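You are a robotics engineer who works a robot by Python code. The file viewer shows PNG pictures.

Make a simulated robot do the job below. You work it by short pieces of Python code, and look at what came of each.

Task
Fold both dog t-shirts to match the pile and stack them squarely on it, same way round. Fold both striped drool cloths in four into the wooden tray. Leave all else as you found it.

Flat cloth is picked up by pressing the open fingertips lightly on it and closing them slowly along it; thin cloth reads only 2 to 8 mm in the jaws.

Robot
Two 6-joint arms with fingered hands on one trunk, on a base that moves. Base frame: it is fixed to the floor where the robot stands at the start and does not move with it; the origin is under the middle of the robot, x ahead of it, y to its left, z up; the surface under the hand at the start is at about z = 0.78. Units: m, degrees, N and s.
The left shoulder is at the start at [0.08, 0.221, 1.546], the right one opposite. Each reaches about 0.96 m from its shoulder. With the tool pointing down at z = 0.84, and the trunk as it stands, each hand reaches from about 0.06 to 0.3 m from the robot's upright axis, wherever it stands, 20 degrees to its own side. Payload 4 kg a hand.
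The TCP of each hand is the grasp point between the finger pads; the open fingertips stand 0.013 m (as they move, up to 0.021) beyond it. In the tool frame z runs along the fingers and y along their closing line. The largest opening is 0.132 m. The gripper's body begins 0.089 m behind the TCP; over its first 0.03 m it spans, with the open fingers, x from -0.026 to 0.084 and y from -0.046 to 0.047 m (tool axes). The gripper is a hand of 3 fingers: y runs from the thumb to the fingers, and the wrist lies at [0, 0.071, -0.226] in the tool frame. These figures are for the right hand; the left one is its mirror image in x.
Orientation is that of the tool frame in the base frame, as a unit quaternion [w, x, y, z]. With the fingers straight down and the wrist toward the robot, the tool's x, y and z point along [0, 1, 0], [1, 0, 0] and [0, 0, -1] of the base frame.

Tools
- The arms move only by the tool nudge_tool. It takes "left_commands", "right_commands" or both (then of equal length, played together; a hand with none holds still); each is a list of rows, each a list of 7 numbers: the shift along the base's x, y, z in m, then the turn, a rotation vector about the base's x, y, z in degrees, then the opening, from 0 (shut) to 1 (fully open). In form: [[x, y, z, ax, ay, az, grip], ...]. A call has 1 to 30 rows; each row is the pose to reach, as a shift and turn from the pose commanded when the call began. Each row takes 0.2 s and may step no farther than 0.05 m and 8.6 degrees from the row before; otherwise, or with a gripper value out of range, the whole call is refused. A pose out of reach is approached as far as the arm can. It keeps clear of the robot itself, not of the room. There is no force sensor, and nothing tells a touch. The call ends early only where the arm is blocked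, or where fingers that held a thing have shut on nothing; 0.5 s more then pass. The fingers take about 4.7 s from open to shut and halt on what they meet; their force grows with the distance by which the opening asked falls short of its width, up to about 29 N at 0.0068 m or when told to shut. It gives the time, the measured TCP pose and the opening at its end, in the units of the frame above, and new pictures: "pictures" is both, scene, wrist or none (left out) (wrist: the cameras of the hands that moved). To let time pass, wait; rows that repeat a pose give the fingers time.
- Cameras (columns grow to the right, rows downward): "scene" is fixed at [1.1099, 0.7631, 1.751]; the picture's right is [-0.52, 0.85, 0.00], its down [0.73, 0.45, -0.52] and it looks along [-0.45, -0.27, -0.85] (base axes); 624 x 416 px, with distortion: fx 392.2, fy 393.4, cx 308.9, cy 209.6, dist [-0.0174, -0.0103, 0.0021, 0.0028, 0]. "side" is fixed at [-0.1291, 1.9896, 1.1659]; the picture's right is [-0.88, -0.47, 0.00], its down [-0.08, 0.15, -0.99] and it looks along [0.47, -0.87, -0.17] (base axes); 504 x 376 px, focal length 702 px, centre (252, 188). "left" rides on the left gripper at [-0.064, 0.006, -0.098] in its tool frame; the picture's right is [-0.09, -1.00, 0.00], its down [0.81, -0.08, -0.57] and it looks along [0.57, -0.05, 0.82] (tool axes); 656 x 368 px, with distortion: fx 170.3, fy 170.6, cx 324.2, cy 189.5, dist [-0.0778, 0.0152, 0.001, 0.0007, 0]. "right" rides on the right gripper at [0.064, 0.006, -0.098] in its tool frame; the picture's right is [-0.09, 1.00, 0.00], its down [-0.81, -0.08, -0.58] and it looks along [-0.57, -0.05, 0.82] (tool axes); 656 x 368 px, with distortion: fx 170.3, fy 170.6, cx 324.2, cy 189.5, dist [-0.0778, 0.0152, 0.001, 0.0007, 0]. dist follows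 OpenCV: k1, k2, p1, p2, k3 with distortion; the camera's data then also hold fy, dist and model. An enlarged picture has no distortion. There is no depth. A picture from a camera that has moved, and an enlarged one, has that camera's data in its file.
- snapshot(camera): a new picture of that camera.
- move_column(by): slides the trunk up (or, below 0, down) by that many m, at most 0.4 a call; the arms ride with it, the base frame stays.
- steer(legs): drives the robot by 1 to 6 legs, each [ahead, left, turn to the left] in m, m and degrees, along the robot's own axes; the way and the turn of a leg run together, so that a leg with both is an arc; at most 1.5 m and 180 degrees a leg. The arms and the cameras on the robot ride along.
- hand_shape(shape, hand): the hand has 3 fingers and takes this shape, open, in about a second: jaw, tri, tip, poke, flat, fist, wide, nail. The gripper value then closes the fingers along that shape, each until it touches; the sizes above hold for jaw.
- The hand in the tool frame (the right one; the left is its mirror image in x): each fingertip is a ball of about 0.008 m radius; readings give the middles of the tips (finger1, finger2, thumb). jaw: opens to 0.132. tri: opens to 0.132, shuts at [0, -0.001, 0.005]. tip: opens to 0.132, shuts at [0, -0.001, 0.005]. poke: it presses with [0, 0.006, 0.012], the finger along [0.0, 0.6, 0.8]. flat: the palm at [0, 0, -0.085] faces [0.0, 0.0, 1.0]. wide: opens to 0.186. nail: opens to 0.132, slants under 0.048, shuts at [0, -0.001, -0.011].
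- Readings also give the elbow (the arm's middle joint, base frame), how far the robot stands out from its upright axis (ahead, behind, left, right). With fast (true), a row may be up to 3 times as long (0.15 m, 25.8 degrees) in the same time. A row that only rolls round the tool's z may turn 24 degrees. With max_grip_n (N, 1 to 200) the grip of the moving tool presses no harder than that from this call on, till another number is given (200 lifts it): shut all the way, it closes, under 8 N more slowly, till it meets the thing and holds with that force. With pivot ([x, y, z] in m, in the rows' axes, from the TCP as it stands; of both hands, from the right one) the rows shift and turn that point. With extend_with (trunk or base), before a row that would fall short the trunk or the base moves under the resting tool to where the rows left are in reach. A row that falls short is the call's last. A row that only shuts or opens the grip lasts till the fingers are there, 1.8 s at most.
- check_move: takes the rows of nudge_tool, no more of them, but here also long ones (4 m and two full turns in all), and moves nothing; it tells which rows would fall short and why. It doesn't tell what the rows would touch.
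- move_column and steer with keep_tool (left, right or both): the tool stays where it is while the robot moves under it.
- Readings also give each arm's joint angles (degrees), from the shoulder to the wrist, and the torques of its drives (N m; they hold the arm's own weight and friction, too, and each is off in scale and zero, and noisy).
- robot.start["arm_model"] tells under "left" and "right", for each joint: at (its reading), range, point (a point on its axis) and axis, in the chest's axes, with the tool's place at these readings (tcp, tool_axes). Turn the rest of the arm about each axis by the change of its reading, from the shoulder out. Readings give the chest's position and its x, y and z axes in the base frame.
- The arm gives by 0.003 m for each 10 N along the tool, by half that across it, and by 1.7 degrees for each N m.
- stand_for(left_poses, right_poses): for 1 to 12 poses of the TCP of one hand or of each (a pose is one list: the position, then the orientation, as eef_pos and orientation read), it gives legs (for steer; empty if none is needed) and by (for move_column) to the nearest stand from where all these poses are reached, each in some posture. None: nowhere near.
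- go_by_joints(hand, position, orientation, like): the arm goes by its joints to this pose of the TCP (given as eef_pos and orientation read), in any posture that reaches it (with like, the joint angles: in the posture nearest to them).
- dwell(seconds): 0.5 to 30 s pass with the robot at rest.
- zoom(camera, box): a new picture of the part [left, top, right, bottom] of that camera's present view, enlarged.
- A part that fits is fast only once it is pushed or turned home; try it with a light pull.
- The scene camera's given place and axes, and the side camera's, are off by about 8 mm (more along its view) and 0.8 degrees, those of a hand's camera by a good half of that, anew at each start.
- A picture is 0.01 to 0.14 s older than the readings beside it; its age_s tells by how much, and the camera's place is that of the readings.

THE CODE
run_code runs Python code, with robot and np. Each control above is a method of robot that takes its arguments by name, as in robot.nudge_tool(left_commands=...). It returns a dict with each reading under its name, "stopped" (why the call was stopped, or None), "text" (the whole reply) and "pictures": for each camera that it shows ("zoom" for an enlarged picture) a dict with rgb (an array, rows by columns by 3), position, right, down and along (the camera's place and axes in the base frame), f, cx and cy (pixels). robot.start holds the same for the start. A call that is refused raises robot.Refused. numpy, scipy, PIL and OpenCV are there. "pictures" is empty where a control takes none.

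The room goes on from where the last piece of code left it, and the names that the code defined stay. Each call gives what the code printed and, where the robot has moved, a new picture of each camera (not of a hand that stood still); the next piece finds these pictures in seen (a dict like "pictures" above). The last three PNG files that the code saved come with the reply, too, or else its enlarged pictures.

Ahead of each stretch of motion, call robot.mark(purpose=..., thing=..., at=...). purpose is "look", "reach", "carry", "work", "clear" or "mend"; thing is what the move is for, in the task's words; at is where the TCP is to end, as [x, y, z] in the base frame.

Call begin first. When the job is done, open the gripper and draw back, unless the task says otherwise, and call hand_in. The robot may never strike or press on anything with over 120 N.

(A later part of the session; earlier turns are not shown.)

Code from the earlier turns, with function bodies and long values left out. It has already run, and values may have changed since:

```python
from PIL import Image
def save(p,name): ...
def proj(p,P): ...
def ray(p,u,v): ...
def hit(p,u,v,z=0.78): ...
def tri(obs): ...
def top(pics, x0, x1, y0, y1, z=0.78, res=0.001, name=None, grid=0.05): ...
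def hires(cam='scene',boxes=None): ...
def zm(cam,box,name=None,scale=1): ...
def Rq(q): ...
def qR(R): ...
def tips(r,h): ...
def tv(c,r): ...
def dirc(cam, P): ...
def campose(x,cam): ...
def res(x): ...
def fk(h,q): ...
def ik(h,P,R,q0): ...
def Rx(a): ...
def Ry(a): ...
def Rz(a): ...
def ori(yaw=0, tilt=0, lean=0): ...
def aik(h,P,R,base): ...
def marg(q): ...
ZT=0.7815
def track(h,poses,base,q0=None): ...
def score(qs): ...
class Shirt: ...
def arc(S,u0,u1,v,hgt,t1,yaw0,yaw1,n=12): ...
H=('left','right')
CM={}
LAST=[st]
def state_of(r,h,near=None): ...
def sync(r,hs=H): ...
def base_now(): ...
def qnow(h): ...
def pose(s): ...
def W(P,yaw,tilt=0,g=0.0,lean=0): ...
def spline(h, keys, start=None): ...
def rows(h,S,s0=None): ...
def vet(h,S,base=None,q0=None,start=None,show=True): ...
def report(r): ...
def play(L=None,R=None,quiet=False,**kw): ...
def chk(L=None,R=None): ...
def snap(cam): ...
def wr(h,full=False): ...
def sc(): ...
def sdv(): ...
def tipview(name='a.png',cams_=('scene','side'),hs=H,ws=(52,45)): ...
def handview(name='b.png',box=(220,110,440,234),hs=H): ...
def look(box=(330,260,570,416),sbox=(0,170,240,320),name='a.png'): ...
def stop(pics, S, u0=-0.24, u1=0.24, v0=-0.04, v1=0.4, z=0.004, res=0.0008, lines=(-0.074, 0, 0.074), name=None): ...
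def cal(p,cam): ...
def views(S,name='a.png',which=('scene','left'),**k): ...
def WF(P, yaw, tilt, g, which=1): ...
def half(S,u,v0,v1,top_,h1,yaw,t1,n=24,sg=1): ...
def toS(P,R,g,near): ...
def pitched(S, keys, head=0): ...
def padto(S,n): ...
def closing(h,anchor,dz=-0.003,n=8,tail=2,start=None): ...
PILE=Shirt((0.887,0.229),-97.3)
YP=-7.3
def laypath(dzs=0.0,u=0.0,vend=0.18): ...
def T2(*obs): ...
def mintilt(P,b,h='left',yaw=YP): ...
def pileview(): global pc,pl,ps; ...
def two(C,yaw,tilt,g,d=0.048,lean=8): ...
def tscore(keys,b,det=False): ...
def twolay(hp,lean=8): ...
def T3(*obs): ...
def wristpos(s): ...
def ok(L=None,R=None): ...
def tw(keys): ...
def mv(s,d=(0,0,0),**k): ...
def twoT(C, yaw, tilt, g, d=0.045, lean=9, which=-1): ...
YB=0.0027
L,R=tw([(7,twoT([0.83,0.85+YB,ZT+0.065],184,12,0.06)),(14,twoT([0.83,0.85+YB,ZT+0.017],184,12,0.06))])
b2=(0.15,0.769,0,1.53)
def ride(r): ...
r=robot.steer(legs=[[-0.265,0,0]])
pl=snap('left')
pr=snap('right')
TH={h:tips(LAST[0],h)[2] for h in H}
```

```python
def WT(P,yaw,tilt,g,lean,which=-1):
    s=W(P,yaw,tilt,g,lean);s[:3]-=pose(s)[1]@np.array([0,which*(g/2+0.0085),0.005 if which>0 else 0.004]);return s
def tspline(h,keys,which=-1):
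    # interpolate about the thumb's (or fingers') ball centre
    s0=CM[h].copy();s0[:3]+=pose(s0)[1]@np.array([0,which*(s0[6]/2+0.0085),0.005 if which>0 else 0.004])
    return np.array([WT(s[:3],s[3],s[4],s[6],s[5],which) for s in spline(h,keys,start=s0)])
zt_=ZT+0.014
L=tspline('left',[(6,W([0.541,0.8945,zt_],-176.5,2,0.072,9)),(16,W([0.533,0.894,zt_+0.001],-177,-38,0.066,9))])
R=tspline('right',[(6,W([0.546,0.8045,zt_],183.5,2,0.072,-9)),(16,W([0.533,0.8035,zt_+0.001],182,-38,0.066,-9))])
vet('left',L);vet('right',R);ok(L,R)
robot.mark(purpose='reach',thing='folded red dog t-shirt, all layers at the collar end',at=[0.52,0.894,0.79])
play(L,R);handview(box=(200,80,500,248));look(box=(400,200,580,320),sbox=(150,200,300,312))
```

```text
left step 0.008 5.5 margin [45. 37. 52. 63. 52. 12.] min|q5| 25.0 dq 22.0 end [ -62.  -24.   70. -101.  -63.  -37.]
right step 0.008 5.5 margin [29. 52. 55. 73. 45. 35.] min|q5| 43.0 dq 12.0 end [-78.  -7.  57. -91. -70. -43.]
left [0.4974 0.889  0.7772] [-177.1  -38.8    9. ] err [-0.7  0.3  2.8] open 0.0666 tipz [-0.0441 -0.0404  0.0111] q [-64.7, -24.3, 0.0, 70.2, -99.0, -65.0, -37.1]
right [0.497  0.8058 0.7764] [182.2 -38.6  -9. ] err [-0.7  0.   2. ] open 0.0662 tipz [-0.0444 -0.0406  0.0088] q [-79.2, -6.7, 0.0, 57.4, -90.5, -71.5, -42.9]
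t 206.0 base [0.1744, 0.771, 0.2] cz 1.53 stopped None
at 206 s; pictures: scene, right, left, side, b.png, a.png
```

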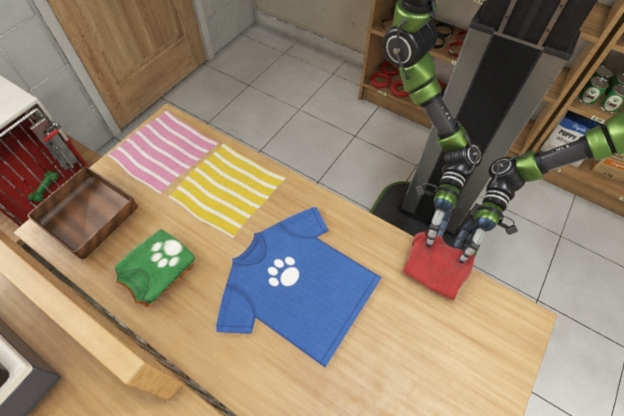

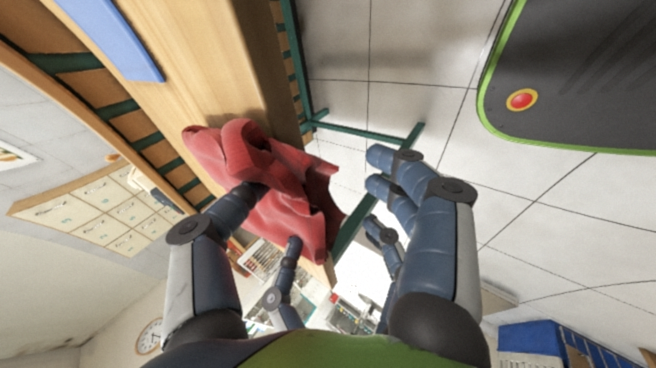

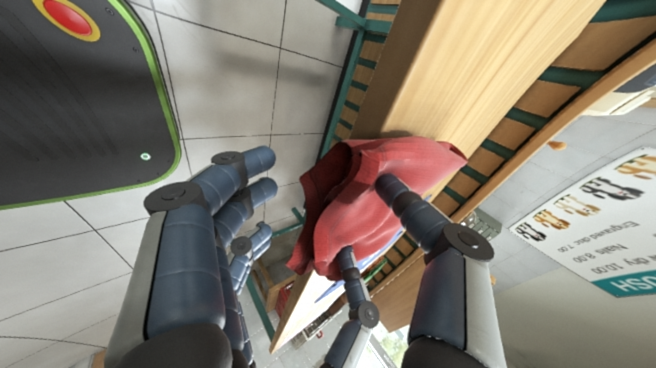

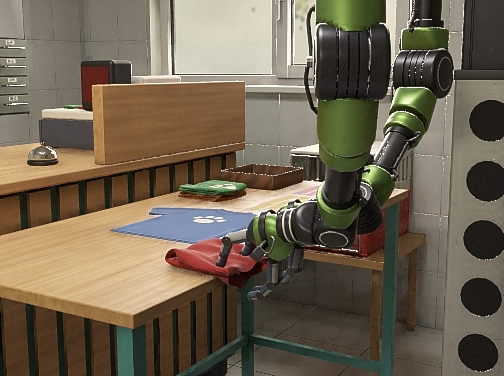

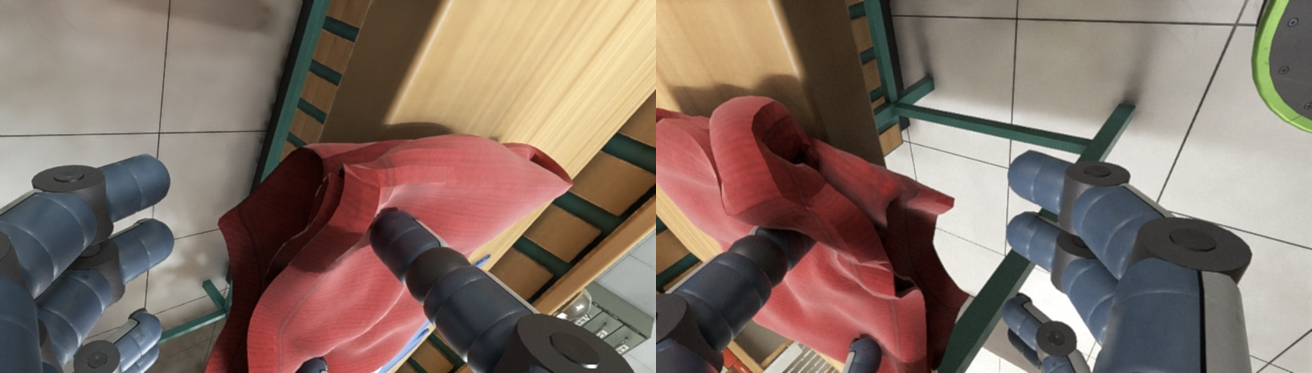

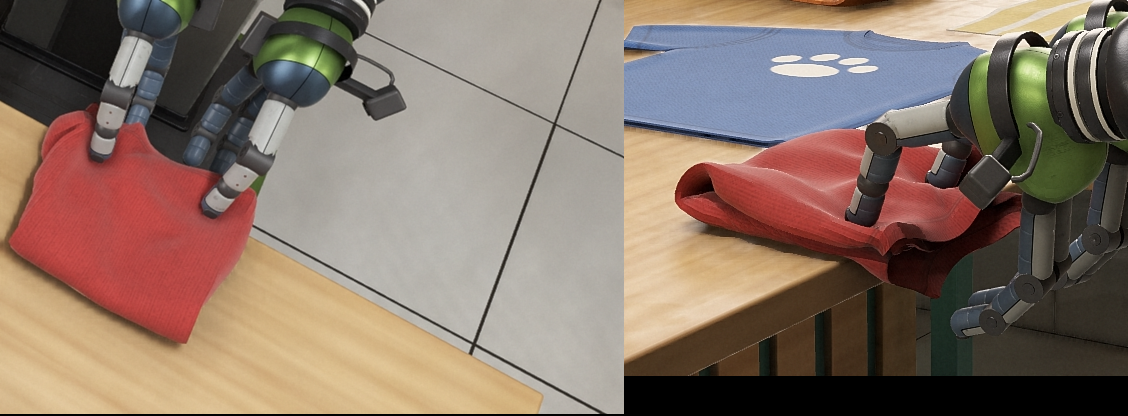

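```python
pl=cal(zm('left',[200,80,500,248]),'left');pr=cal(zm('right',[200,80,500,248]),'right');ps=cal(zm('side',[150,200,300,312]),'side')
def T1(*obs):
    X,e=tri(obs);return X[:2].round(3),round(X[2]-ZT,3),np.round(e,4)
print('+y collar tip',T1((pl,219,219),(ps,938-624,297),(pr,968-656,296)))
print('+y shoulder',T1((pl,303,147),(ps,888-624,280)))
print('-y collar tip',T1((pr,953-656,205),(ps,1022-624,222)))
for h in H: print(tips(LAST[0],h).round(3))
for t in (-45,-50,-55,-60):
    for h,y,yw,ln in (('left',0.894,-177,9),('right',0.8035,182,-9)):
        for g in (0.06,0.03):
            s=WT([0.531,y,zt_+0.002],yw,t,g,ln);o,D=aik(h,*pose(s),base_now());print(t,h,g,round(D,3),o[0].round() if len(o) else None)
```

```text
+y collar tip (array([0.497, 0.873]), np.float64(-0.03), array([0.0014, 0.0014, 0.0007]))
+y shoulder (array([0.503, 0.916]), np.float64(-0.007), array([0.0003, 0.0003]))
-y collar tip (array([0.482, 0.793]), np.float64(-0.004), array([0.002, 0.002]))
[[0.468 0.895 0.745]
 [0.47  0.871 0.749]
 [0.533 0.894 0.801]]
[[0.468 0.798 0.745]
 [0.466 0.821 0.749]
 [0.532 0.804 0.798]]
-45 left 0.06 0.657 [ -69.  -20.   61. -102.  -74.  -31.]
-45 left 0.03 0.647 [ -63.  -21.   64. -105.  -70.  -32.]
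-45 right 0.06 0.69 [-81.  -2.  46. -95. -78. -35.]
-45 right 0.03 0.68 [-78.  -4.  51. -97. -76. -37.]
-50 left 0.06 0.678 [ -73.  -16.   52. -102.  -82.  -26.]
-50 left 0.03 0.667 [ -67.  -18.   57. -106.  -78.  -28.]
-50 right 0.06 0.71 [-82.   4.  32. -98. -85. -27.]
-50 right 0.03 0.7 [-80.   1.  40. -99. -83. -31.]
-55 left 0.06 0.7 [ -76.  -11.   40. -102.  -89.  -20.]
-55 left 0.03 0.688 [ -71.  -14.   47. -106.  -86.  -23.]
-55 right 0.06 0.731 None
-55 right 0.03 0.72 [ -82.   11.   18. -101.  -90.  -19.]
-60 left 0.06 0.721 None
-60 left 0.03 0.709 [ -73.   -7.   33. -105.  -94.  -16.]
-60 right 0.06 0.753 None
-60 right 0.03 0.741 None
at 206 s; pictures: 728_zoom.png, 729_zoom.png, 730_zoom.png
```

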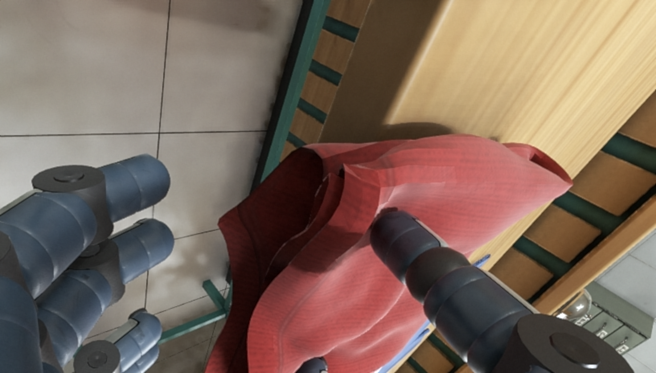

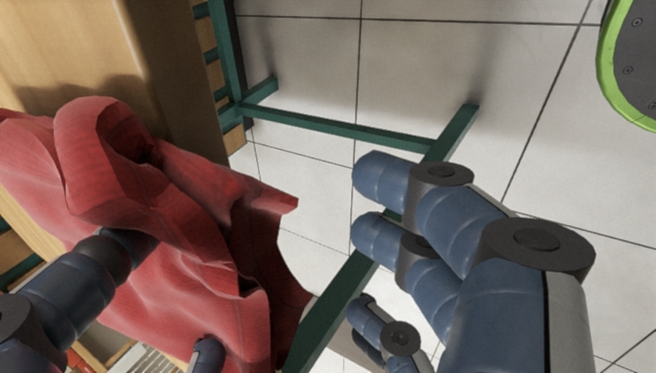

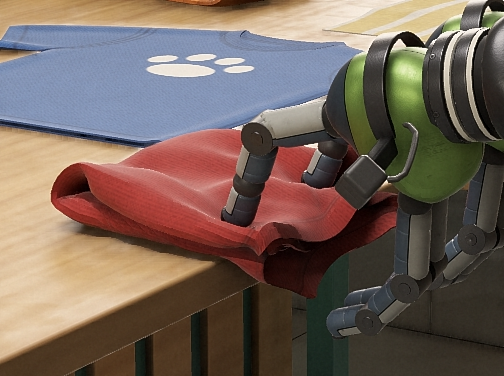

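```python
R=tspline('right',[(3,W([0.533,0.8035,zt_+0.001],182,-44,0.062,-9)),(12,W([0.531,0.8035,zt_+0.003],182,-44,0.014,-9)),(14,W([0.530,0.8035,zt_+0.004],182,-44,0.008,-9))])
R=np.vstack([R,[mv(R[-1],g=0)]*3])
vet('right',R);ok(None,R)
r=play(None,R,max_grip_n=20);print(r['right_fingertips'],tips(r,'right').round(3))
L=tspline('left',[(4,W([0.482,0.8835,ZT-0.044],-177,-48,0.074,9)),(9,W([0.511,0.884,ZT-0.042],-177,-55,0.074,9)),(14,W([0.515,0.886,ZT-0.022],-177,-52,0.046,9)),(21,W([0.517,0.889,ZT+0.001],-177,-45,0.008,9))],which=1)
L=np.vstack([L,[mv(L[-1],g=0)]*3])
vet('left',L);ok(L)
handview(box=(200,80,500,248));look(box=(400,200,580,320),sbox=(150,200,300,312))
print([ (s[:3]+pose(s)[1]@np.array([0,-(s[6]/2+0.0085),0.004])-[0,0,ZT]).round(3) for s in L[::3]])
```

```text
right step 0.003 2.9 margin [ 27.  59.  45.  68.  38. 129.] min|q5| 70.0 dq 5.0 end [-76.  -6.  56. -96. -74. -41.]
left [0.4973 0.8889 0.7771] [-177.   -38.7    9. ] err [-0.8  0.2  2.7] open 0.0666 tipz [-0.0441 -0.0405  0.0109] q [-64.7, -24.3, 0.0, 70.2, -99.0, -65.0, -37.2]
right [0.5176 0.8043 0.7953] [182.3 -44.5  -9.2] err [-0.6  0.3  1.5] open 0.0115 tipz [-0.0056 -0.001   0.0104] q [-77.3, -6.1, 0.0, 56.4, -96.1, -74.4, -40.9]
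t 210.0 base [0.1744, 0.7711, 0.2] cz 1.53 stopped None
[[0.0119, 0.01, 0.0037], [-0.0113, 0.0092, 0.0032], [-0.0006, -0.0079, 0.0014]] [[0.513 0.794 0.784]
 [0.513 0.817 0.788]
 [0.524 0.804 0.8  ]]
left step 0.006 3.3 margin [ 39.  42.  44.  50.  34. 135.] min|q5| 63.0 dq 5.0 end [ -58.  -22.   68. -108.  -66.  -34.]
[array([0.534, 0.894, 0.016]), array([0.542, 0.897, 0.023]), array([0.555, 0.898, 0.03 ]), array([0.562, 0.898, 0.032]), array([0.555, 0.896, 0.029]), array([0.547, 0.895, 0.025]), array([0.537, 0.893, 0.02 ]), array([0.531, 0.892, 0.016])]
at 211 s; pictures: scene, right, side, b.png, a.png
```

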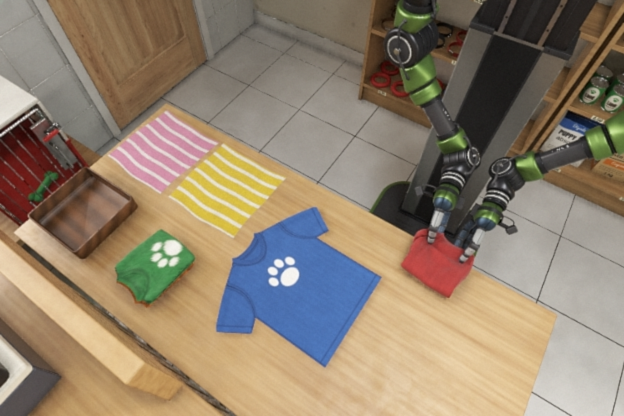

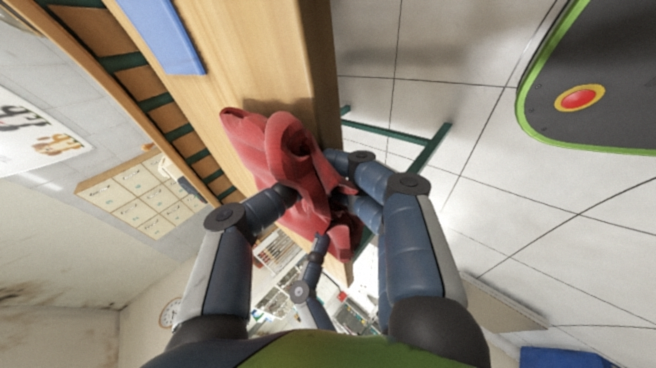

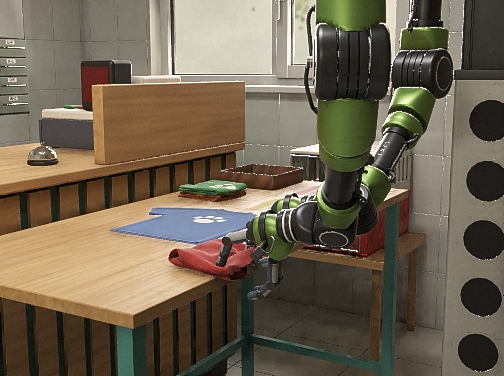

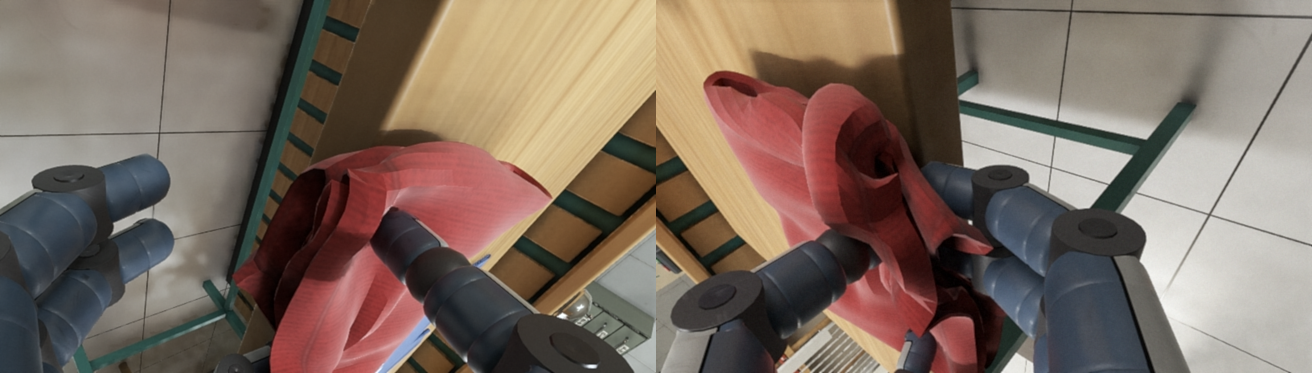

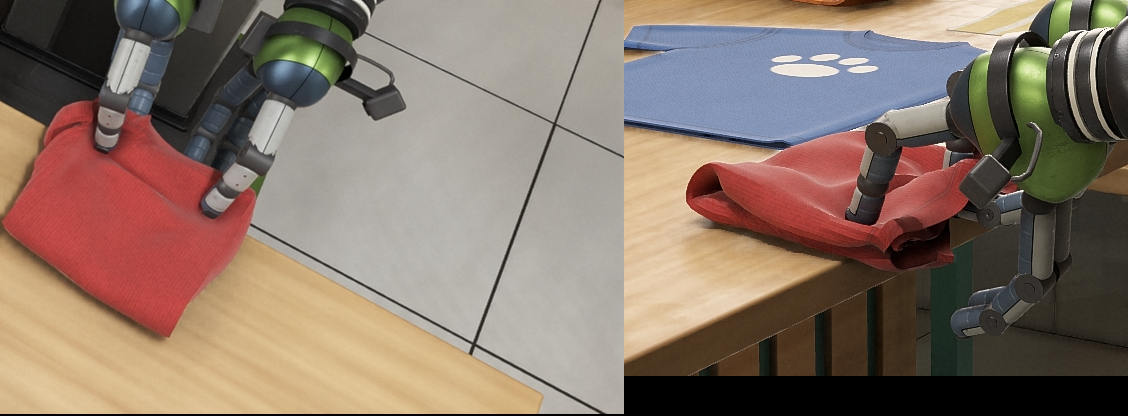

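```python
L=tspline('left',[(4,W([0.535,0.894,zt_+0.002],-177,-52,0.06,9)),(13,W([0.533,0.893,zt_+0.003],-177,-48,0.014,9)),(15,W([0.532,0.893,zt_+0.004],-177,-46,0.008,9))])
L=np.vstack([L,[mv(L[-1],g=0)]*3])
vet('left',L);ok(L)
r=play(L,max_grip_n=20);print(r['left_fingertips'],tips(r,'left').round(3))
handview('c.png',box=(200,80,500,248))
robot.mark(purpose='carry',thing='folded red dog t-shirt to the pile',at=[1.02,0.255,0.85])
L,R=tw([(6,two([0.535,0.848,ZT+0.065],183,-34,0,0.0445,9)),(14,two([0.60,0.848,ZT+0.155],184,-14,0,0.0455,9)),(20,two([0.635,0.848,ZT+0.21],184,0,0,0.046,9))])
vet('left',L);vet('right',R);ok(L,R);play(L,R)
handview(box=(200,80,500,248));look(box=(380,170,590,310),sbox=(100,140,300,290))
```

```text
left step 0.004 4.8 margin [ 35.  42.  46.  56.  31. 135.] min|q5| 63.0 dq 8.0 end [ -60.  -22.   66. -108.  -68.  -33.]
left [0.5201 0.8916 0.7962] [-177.   -46.7    9.4] err [-0.4  0.2  2.8] open 0.0099 tipz [-0.0051 -0.0011  0.0128] q [-61.9, -22.5, 0.0, 66.9, -106.7, -69.9, -32.8]
right [0.5176 0.8043 0.7953] [182.3 -44.5  -9.2] err [-0.6  0.3  1.5] open 0.0115 tipz [-0.0056 -0.001   0.0104] q [-77.3, -6.1, 0.0, 56.4, -96.1, -74.4, -40.9]
t 214.8 base [0.1744, 0.7711, 0.2] cz 1.53 stopped None
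[[-0.012, 0.0101, 0.0039], [0.0123, 0.01, 0.0039], [0.0004, -0.0097, 0.0014]] [[0.515 0.902 0.784]
 [0.517 0.878 0.788]
 [0.528 0.893 0.802]]
left step 0.015 3.1 margin [47. 35. 31. 56. 47. 12.] min|q5| 28.0 dq 15.0 end [ -13.  -10.  116.   -4.  -65. -160.]
right step 0.015 3.1 margin [31. 50. 41. 68. 41. 26.] min|q5| 45.0 dq 9.0 end [ -34.    0.  106.  -14.  -67. -146.]
left [0.6317 0.8939 0.9933] [-176.2   -0.7    9.1] err [-0.1  0.   1.8] open 0.0106 tipz [0.1982 0.2018 0.2019] q [-12.3, -11.0, 0.0, 117.6, -4.0, -65.1, -160.3]
right [0.6386 0.8022 0.9928] [184.1  -0.5  -9.2] err [0.4 0.1 1.3] open 0.0083 tipz [0.1966 0.2018 0.2032] q [-34.5, -0.2, 0.0, 106.6, -14.0, -67.4, -145.3]
t 219.3 base [0.1744, 0.7711, 0.2] cz 1.53 stopped None
at 220 s; pictures: scene, right, left, side, c.png, b.png, a.png
```

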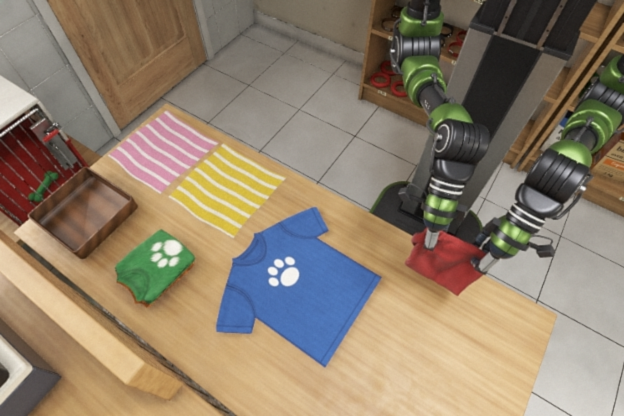

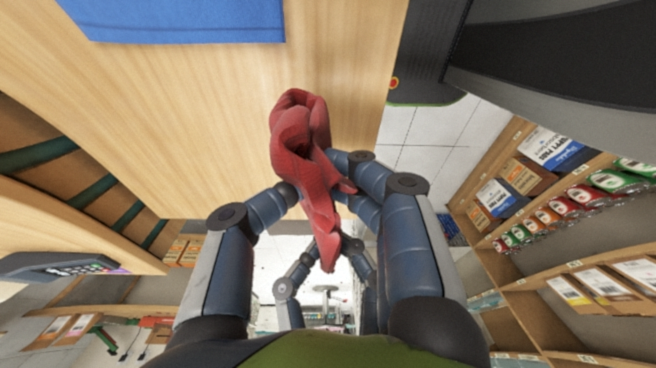

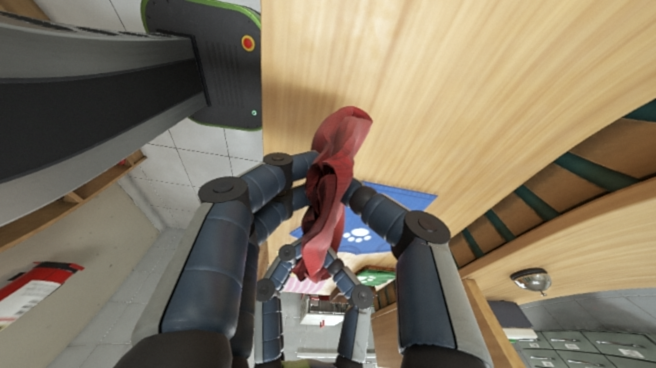

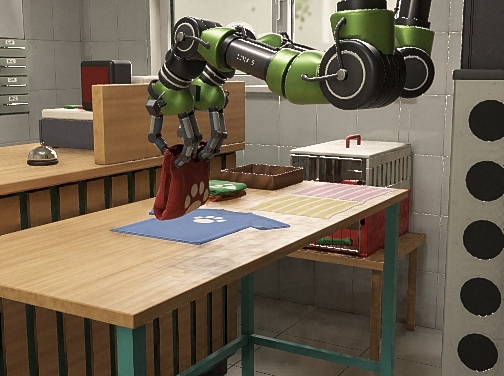

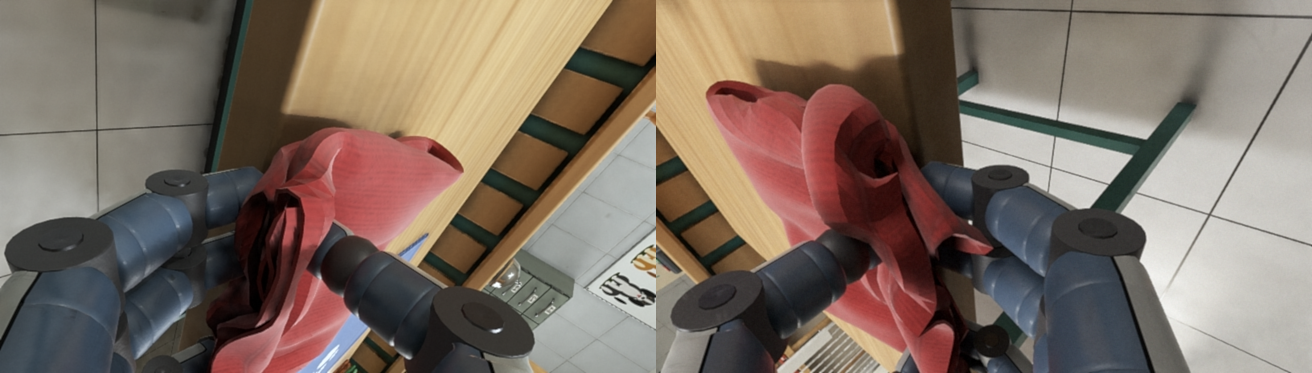

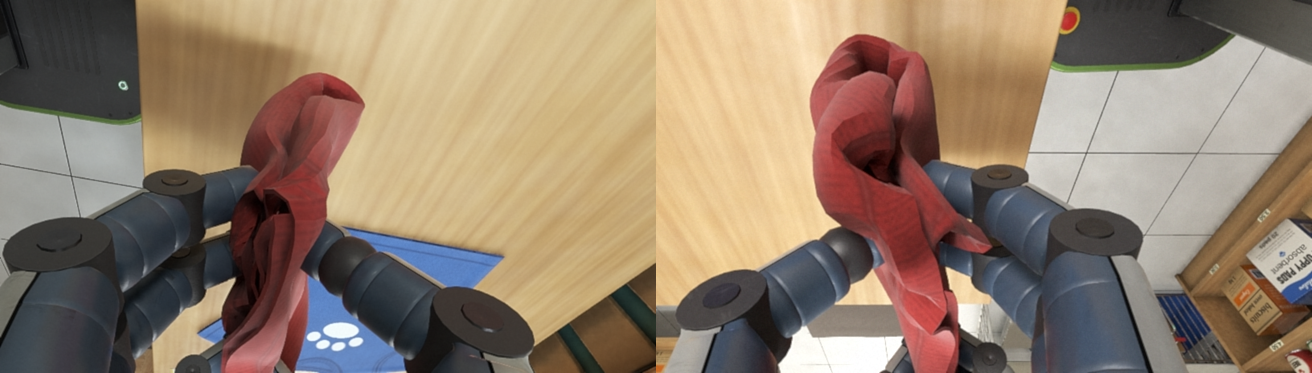

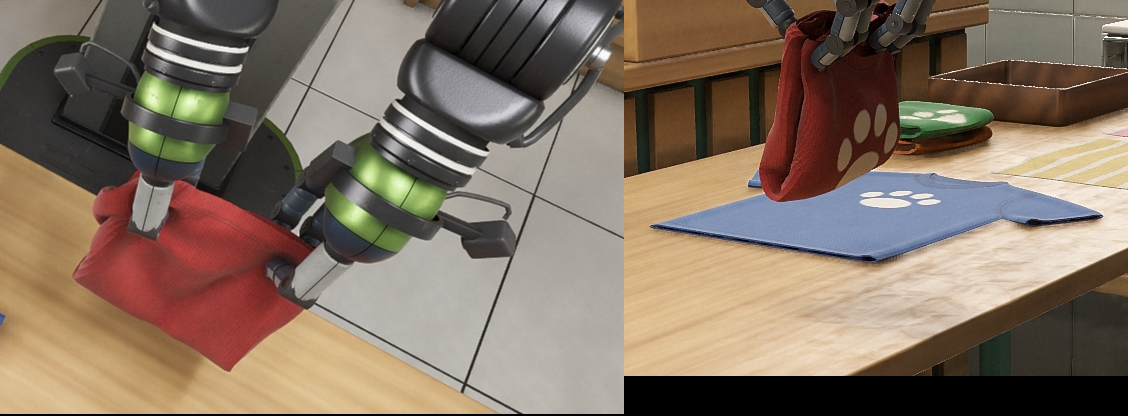

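```python
def twolay(hp,lean=9,d=0.046):
    return [two(PILE.P(0,v,hp+dz),180+YP,t,0,d,lean) for v,dz,t in [(-0.04,0.165,10),(-0.02,0.13,14),(0.04,0.115,18),(0.09,0.075,21),(0.14,0.025,22)]]
res_=[]
for bx in (0.40,0.43,0.46):
  for by in (0.22,0.25,0.28,0.31):
    for hd in (0,-6,-11):
        b=(bx,by,hd,1.53);res_.append((round(tscore(twolay(0.04),b),1),b))
res_.sort(reverse=True);print(res_[:10]);print(tscore(twolay(0.04),res_[0][1],True))
pl=snap('left');pr=snap('right');psn=snap('side');pcn=snap('scene')
print(T1((pl,361,108),(psn,100+(772-624)/2.52,140+198/2.52),(pcn,380+232/2.971,170+370/2.971)),T1((pr,293,90),(pcn,380+75/2.971,170+275/2.971)))
```

```text
[(np.float64(5.9), (0.46, 0.28, -6, 1.53)), (np.float64(5.9), (0.46, 0.28, -11, 1.53)), (np.float64(3.2), (0.46, 0.31, -6, 1.53)), (np.float64(3.0), (0.46, 0.31, -11, 1.53)), (np.float64(2.4), (0.46, 0.25, -6, 1.53)), (np.float64(2.3), (0.46, 0.25, -11, 1.53)), (np.float64(2.0), (0.46, 0.25, 0, 1.53)), (np.float64(0.3), (0.46, 0.28, 0, 1.53)), (np.float64(-1.1), (0.46, 0.22, -6, 1.53)), (np.float64(-1.4), (0.46, 0.22, 0, 1.53))]
[(array([ 80.,  57.,  31., 158.,  39.,   6.]), np.float64(51.0), array([-152., -166.])), (array([ 81.,  56.,  30., 158.,  39.,   7.]), np.float64(53.0), array([-151., -165.]))]
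(array([0.669, 0.906]), np.float64(0.096), array([0.0035, 0.003 , 0.0006])) (array([0.666, 0.77 ]), np.float64(0.11), array([0.0013, 0.0013]))
at 220 s; pictures: none, as the robot has not moved
```

```python
def ride(r):
    # commanded poses keep their offset from the measured ones
    for h in H:
        a=state_of(LAST[0],h,CM[h]);b=state_of(r,h,CM[h]);CM[h][:4]+=(b-a)[:4]
    LAST[0]=r
def settle():
    # after a drive the trunk sways for a moment: take the pose once it rests
    return robot.snapshot(camera='side')
r=robot.steer(legs=[[0.30,-0.476,-6.2]]);ride(r);report(r)
look(box=(70,170,280,310),sbox=(130,90,300,220))
```

```text
left [0.9212 0.3563 0.9932] [-182.4   -0.6    9.2] err [-0.1  0.   1.8] open 0.0106 tipz [0.1981 0.2017 0.2018] q [-12.2, -10.9, 0.0, 117.5, -4.0, -65.2, -160.4]
right [0.9175 0.2643 0.9926] [178.   -0.4  -9.3] err [0.4 0.1 1.3] open 0.0083 tipz [0.1964 0.2016 0.2029] q [-34.5, -0.1, 0.0, 106.6, -14.0, -67.4, -145.3]
t 223.4 base [0.453, 0.2819, -6.0] cz 1.53 stopped None
at 224 s; pictures: scene, right, left, side, a.png
```

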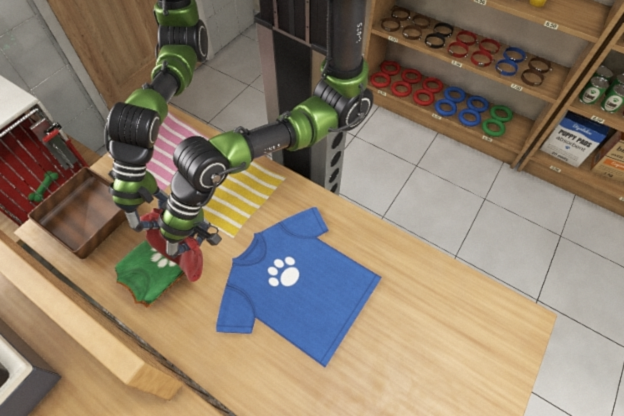

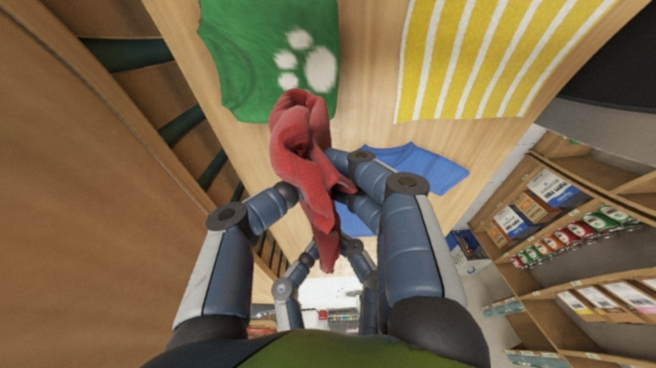

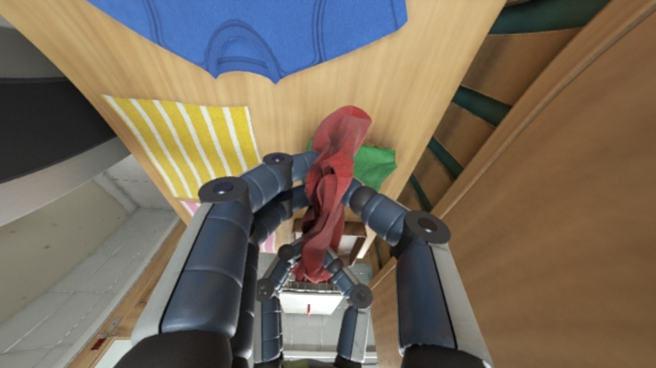

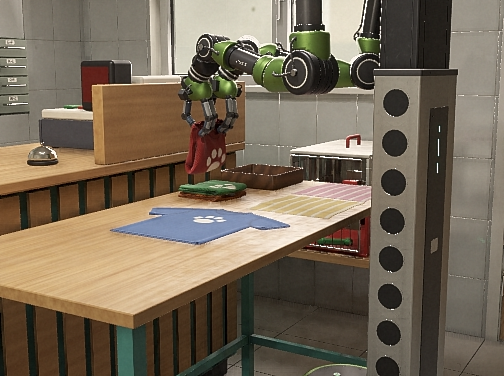

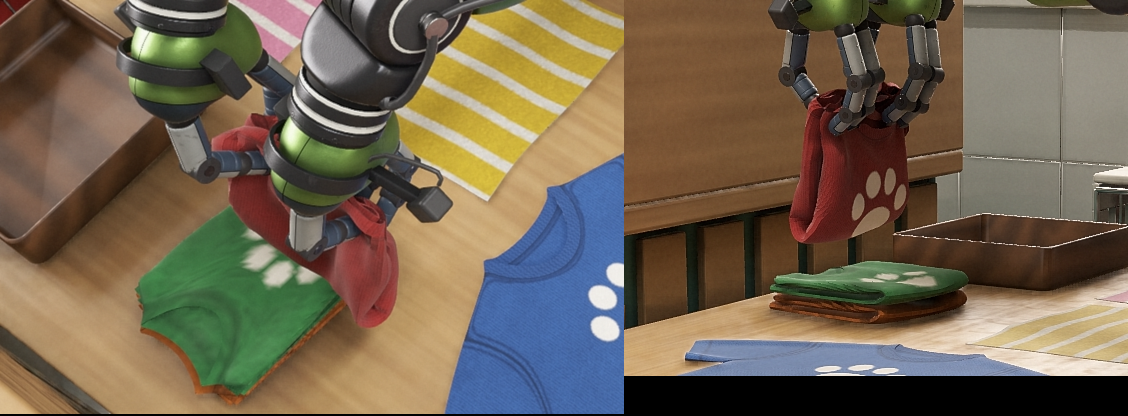

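```python
def tp(u,v,h,t,g=0,d=0.046,lean=10,yaw=None): return two(PILE.P(u,v,h),180+YP if yaw is None else yaw,t,g,d,lean)
L,R=tw([(8,tp(-0.012,-0.02,0.195,10)),(13,tp(-0.008,-0.025,0.175,15))])
vet('left',L);vet('right',R);ok(L,R);play(L,R)
ps=cal(zm('side',[170,125,280,207],'a.png',2),'side')
pl=cal(zm('left',[200,40,480,250]),'left');pr=cal(zm('right',[170,40,450,250]),'right')
Image.fromarray(np.hstack([pl['rgb'],pr['rgb']])).save('b.png')
pc=cal(zm('scene',[100,200,230,315],'c.png',2),'scene')
```

```text
left step 0.015 2.0 margin [ 85.  56.  31. 160.  40.  12.] min|q5| 65.0 dq 2.0 end [ -22.   -5.  107.   -0.  -75. -157.]
right step 0.016 1.8 margin [ 73.  59.  35. 150.  40.  19.] min|q5| 67.0 dq 2.0 end [ -23.   -5.  107.   -2.  -75. -153.]
left [0.8686 0.286  0.9581] [-187.2   14.1   10.1] err [-0.5  0.3  1.6] open 0.0106 tipz [0.1655 0.1694 0.1653] q [-22.3, -5.9, 0.0, 108.5, -0.6, -74.9, -156.5]
right [0.8575 0.1949 0.9579] [172.4  14.3 -10.1] err [0.1 0.4 1.4] open 0.0082 tipz [0.1644 0.1696 0.1668] q [-23.7, -5.7, 0.0, 108.3, -2.4, -75.2, -152.5]
t 227.1 base [0.4531, 0.2819, -6.0] cz 1.53 stopped None
at 227 s; pictures: scene, right, left, side, a.png, b.png, c.png
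```

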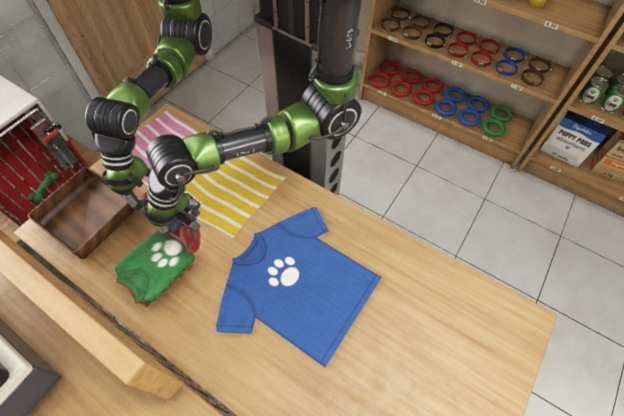

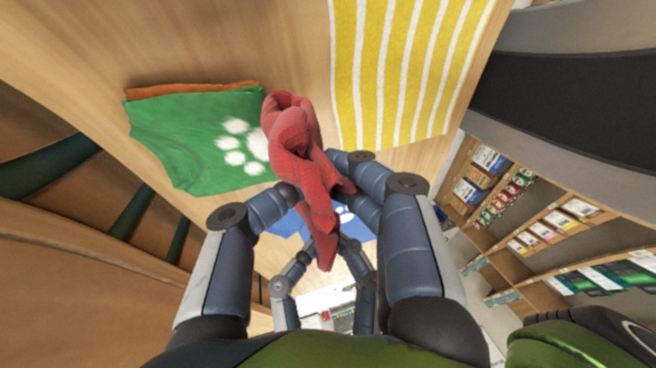

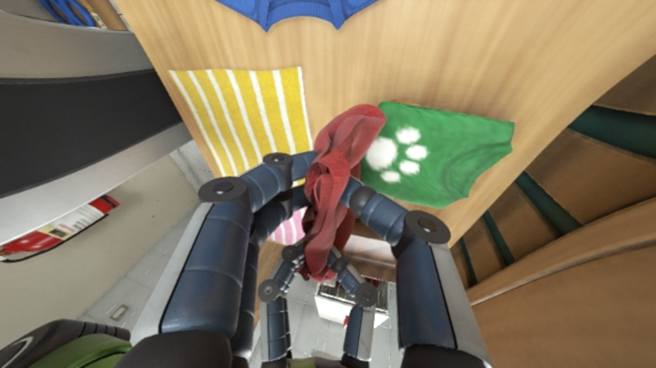

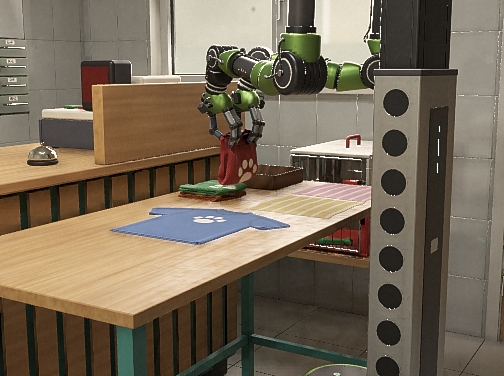

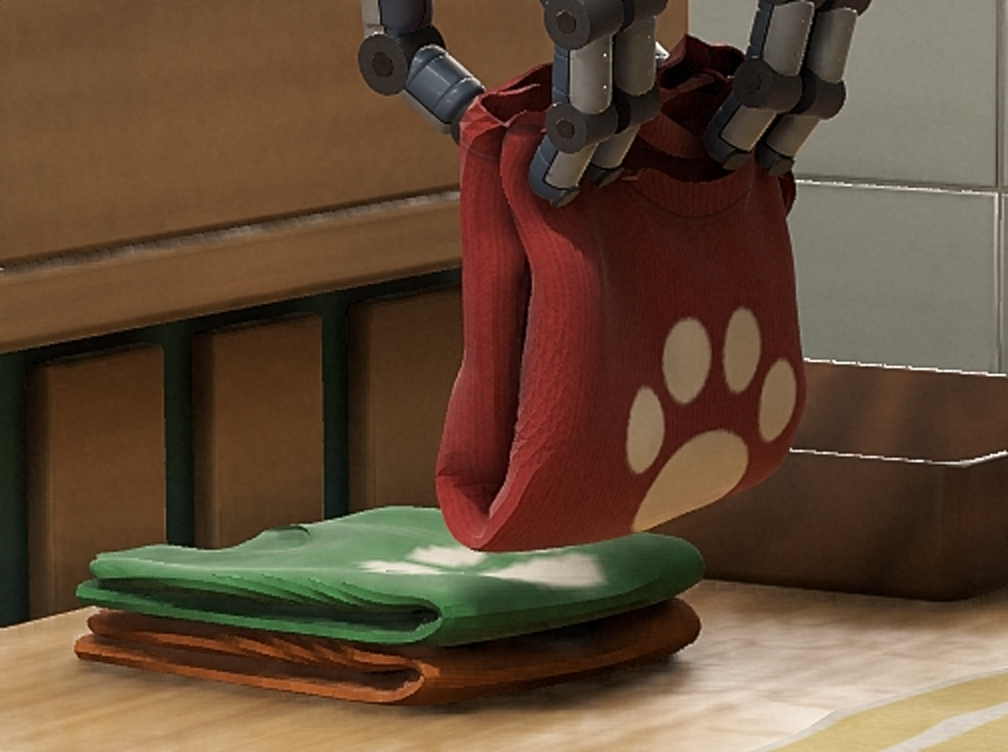

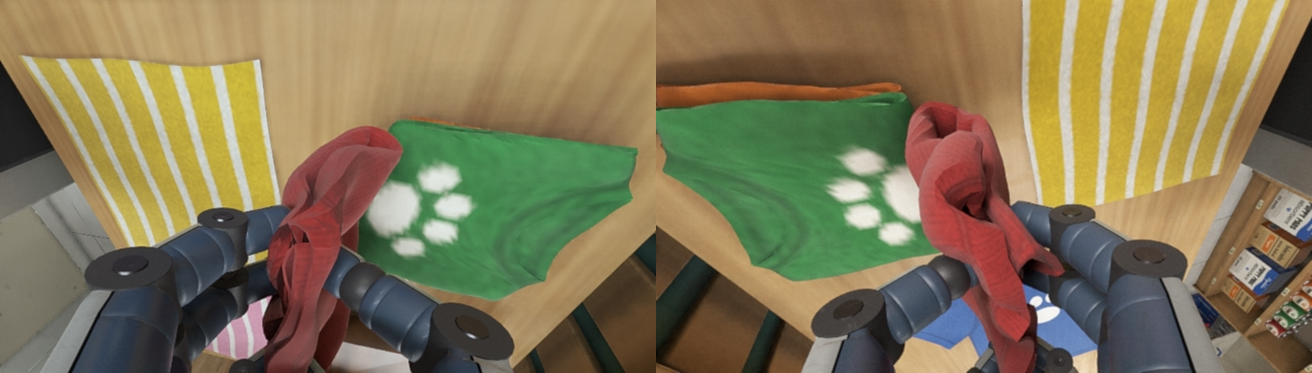

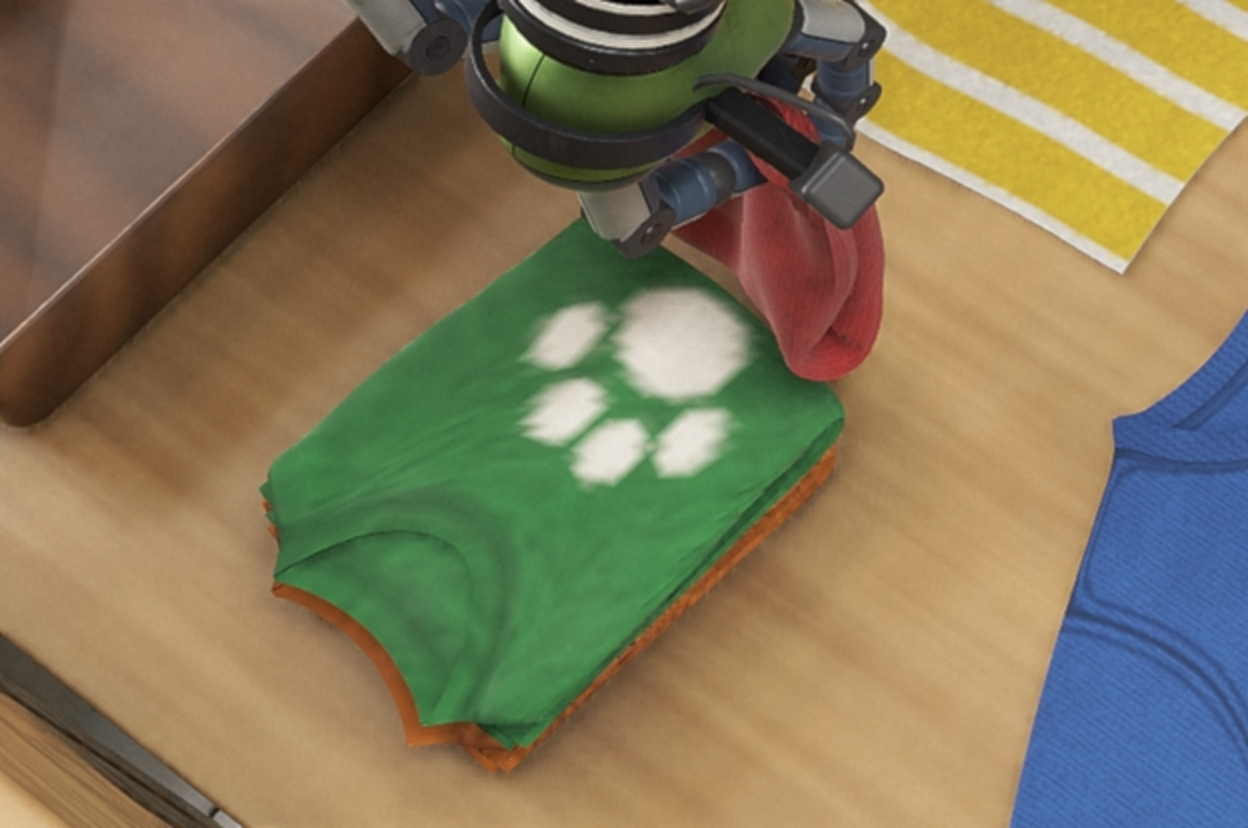

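```python
L,R=tw([(4,tp(-0.008,-0.014,0.148,16)),(9,tp(-0.008,0.035,0.134,19)),(14,tp(-0.008,0.088,0.103,21)),(19,tp(-0.008,0.122,0.068,22))])
vet('left',L);vet('right',R);ok(L,R);play(L,R)
def pileview(zb=(200,40,480,250)):
    global ps,pc,pl,pr
    ps=cal(zm('side',[160,140,265,218],'a.png',2),'side')
    pl=cal(zm('left',[170,40,450,250]),'left');pr=cal(zm('right',[200,40,480,250]),'right')
    Image.fromarray(np.hstack([pl['rgb'],pr['rgb']])).save('b.png')
    pc=cal(zm('scene',[85,205,215,315],'c.png',2),'scene')
pileview()
```

```text
left step 0.013 0.7 margin [ 85.  61.  40. 158.  40.   5.] min|q5| 54.0 dq 5.0 end [ -15.   26.   48.    6.  -54. -167.]
right step 0.013 0.7 margin [ 84.  61.  40. 159.  40.   8.] min|q5| 55.0 dq 5.0 end [ -15.   25.   50.    5.  -55. -164.]
left [1.0146 0.2672 0.8517] [-187.4   21.2   10.1] err [-0.3  0.1  2.2] open 0.0106 tipz [0.0588 0.0643 0.0578] q [-15.1, 23.7, 0.0, 52.9, 5.8, -55.8, -166.9]
right [1.003  0.1761 0.8511] [172.6  21.6 -10.3] err [-0.2  0.3  1.6] open 0.0082 tipz [0.059  0.0642 0.0593] q [-15.3, 23.3, 0.0, 53.4, 4.9, -56.0, -163.8]
t 231.4 base [0.4531, 0.2819, -6.0] cz 1.53 stopped None
at 233 s; pictures: scene, right, left, side, a.png, b.png, c.png
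```

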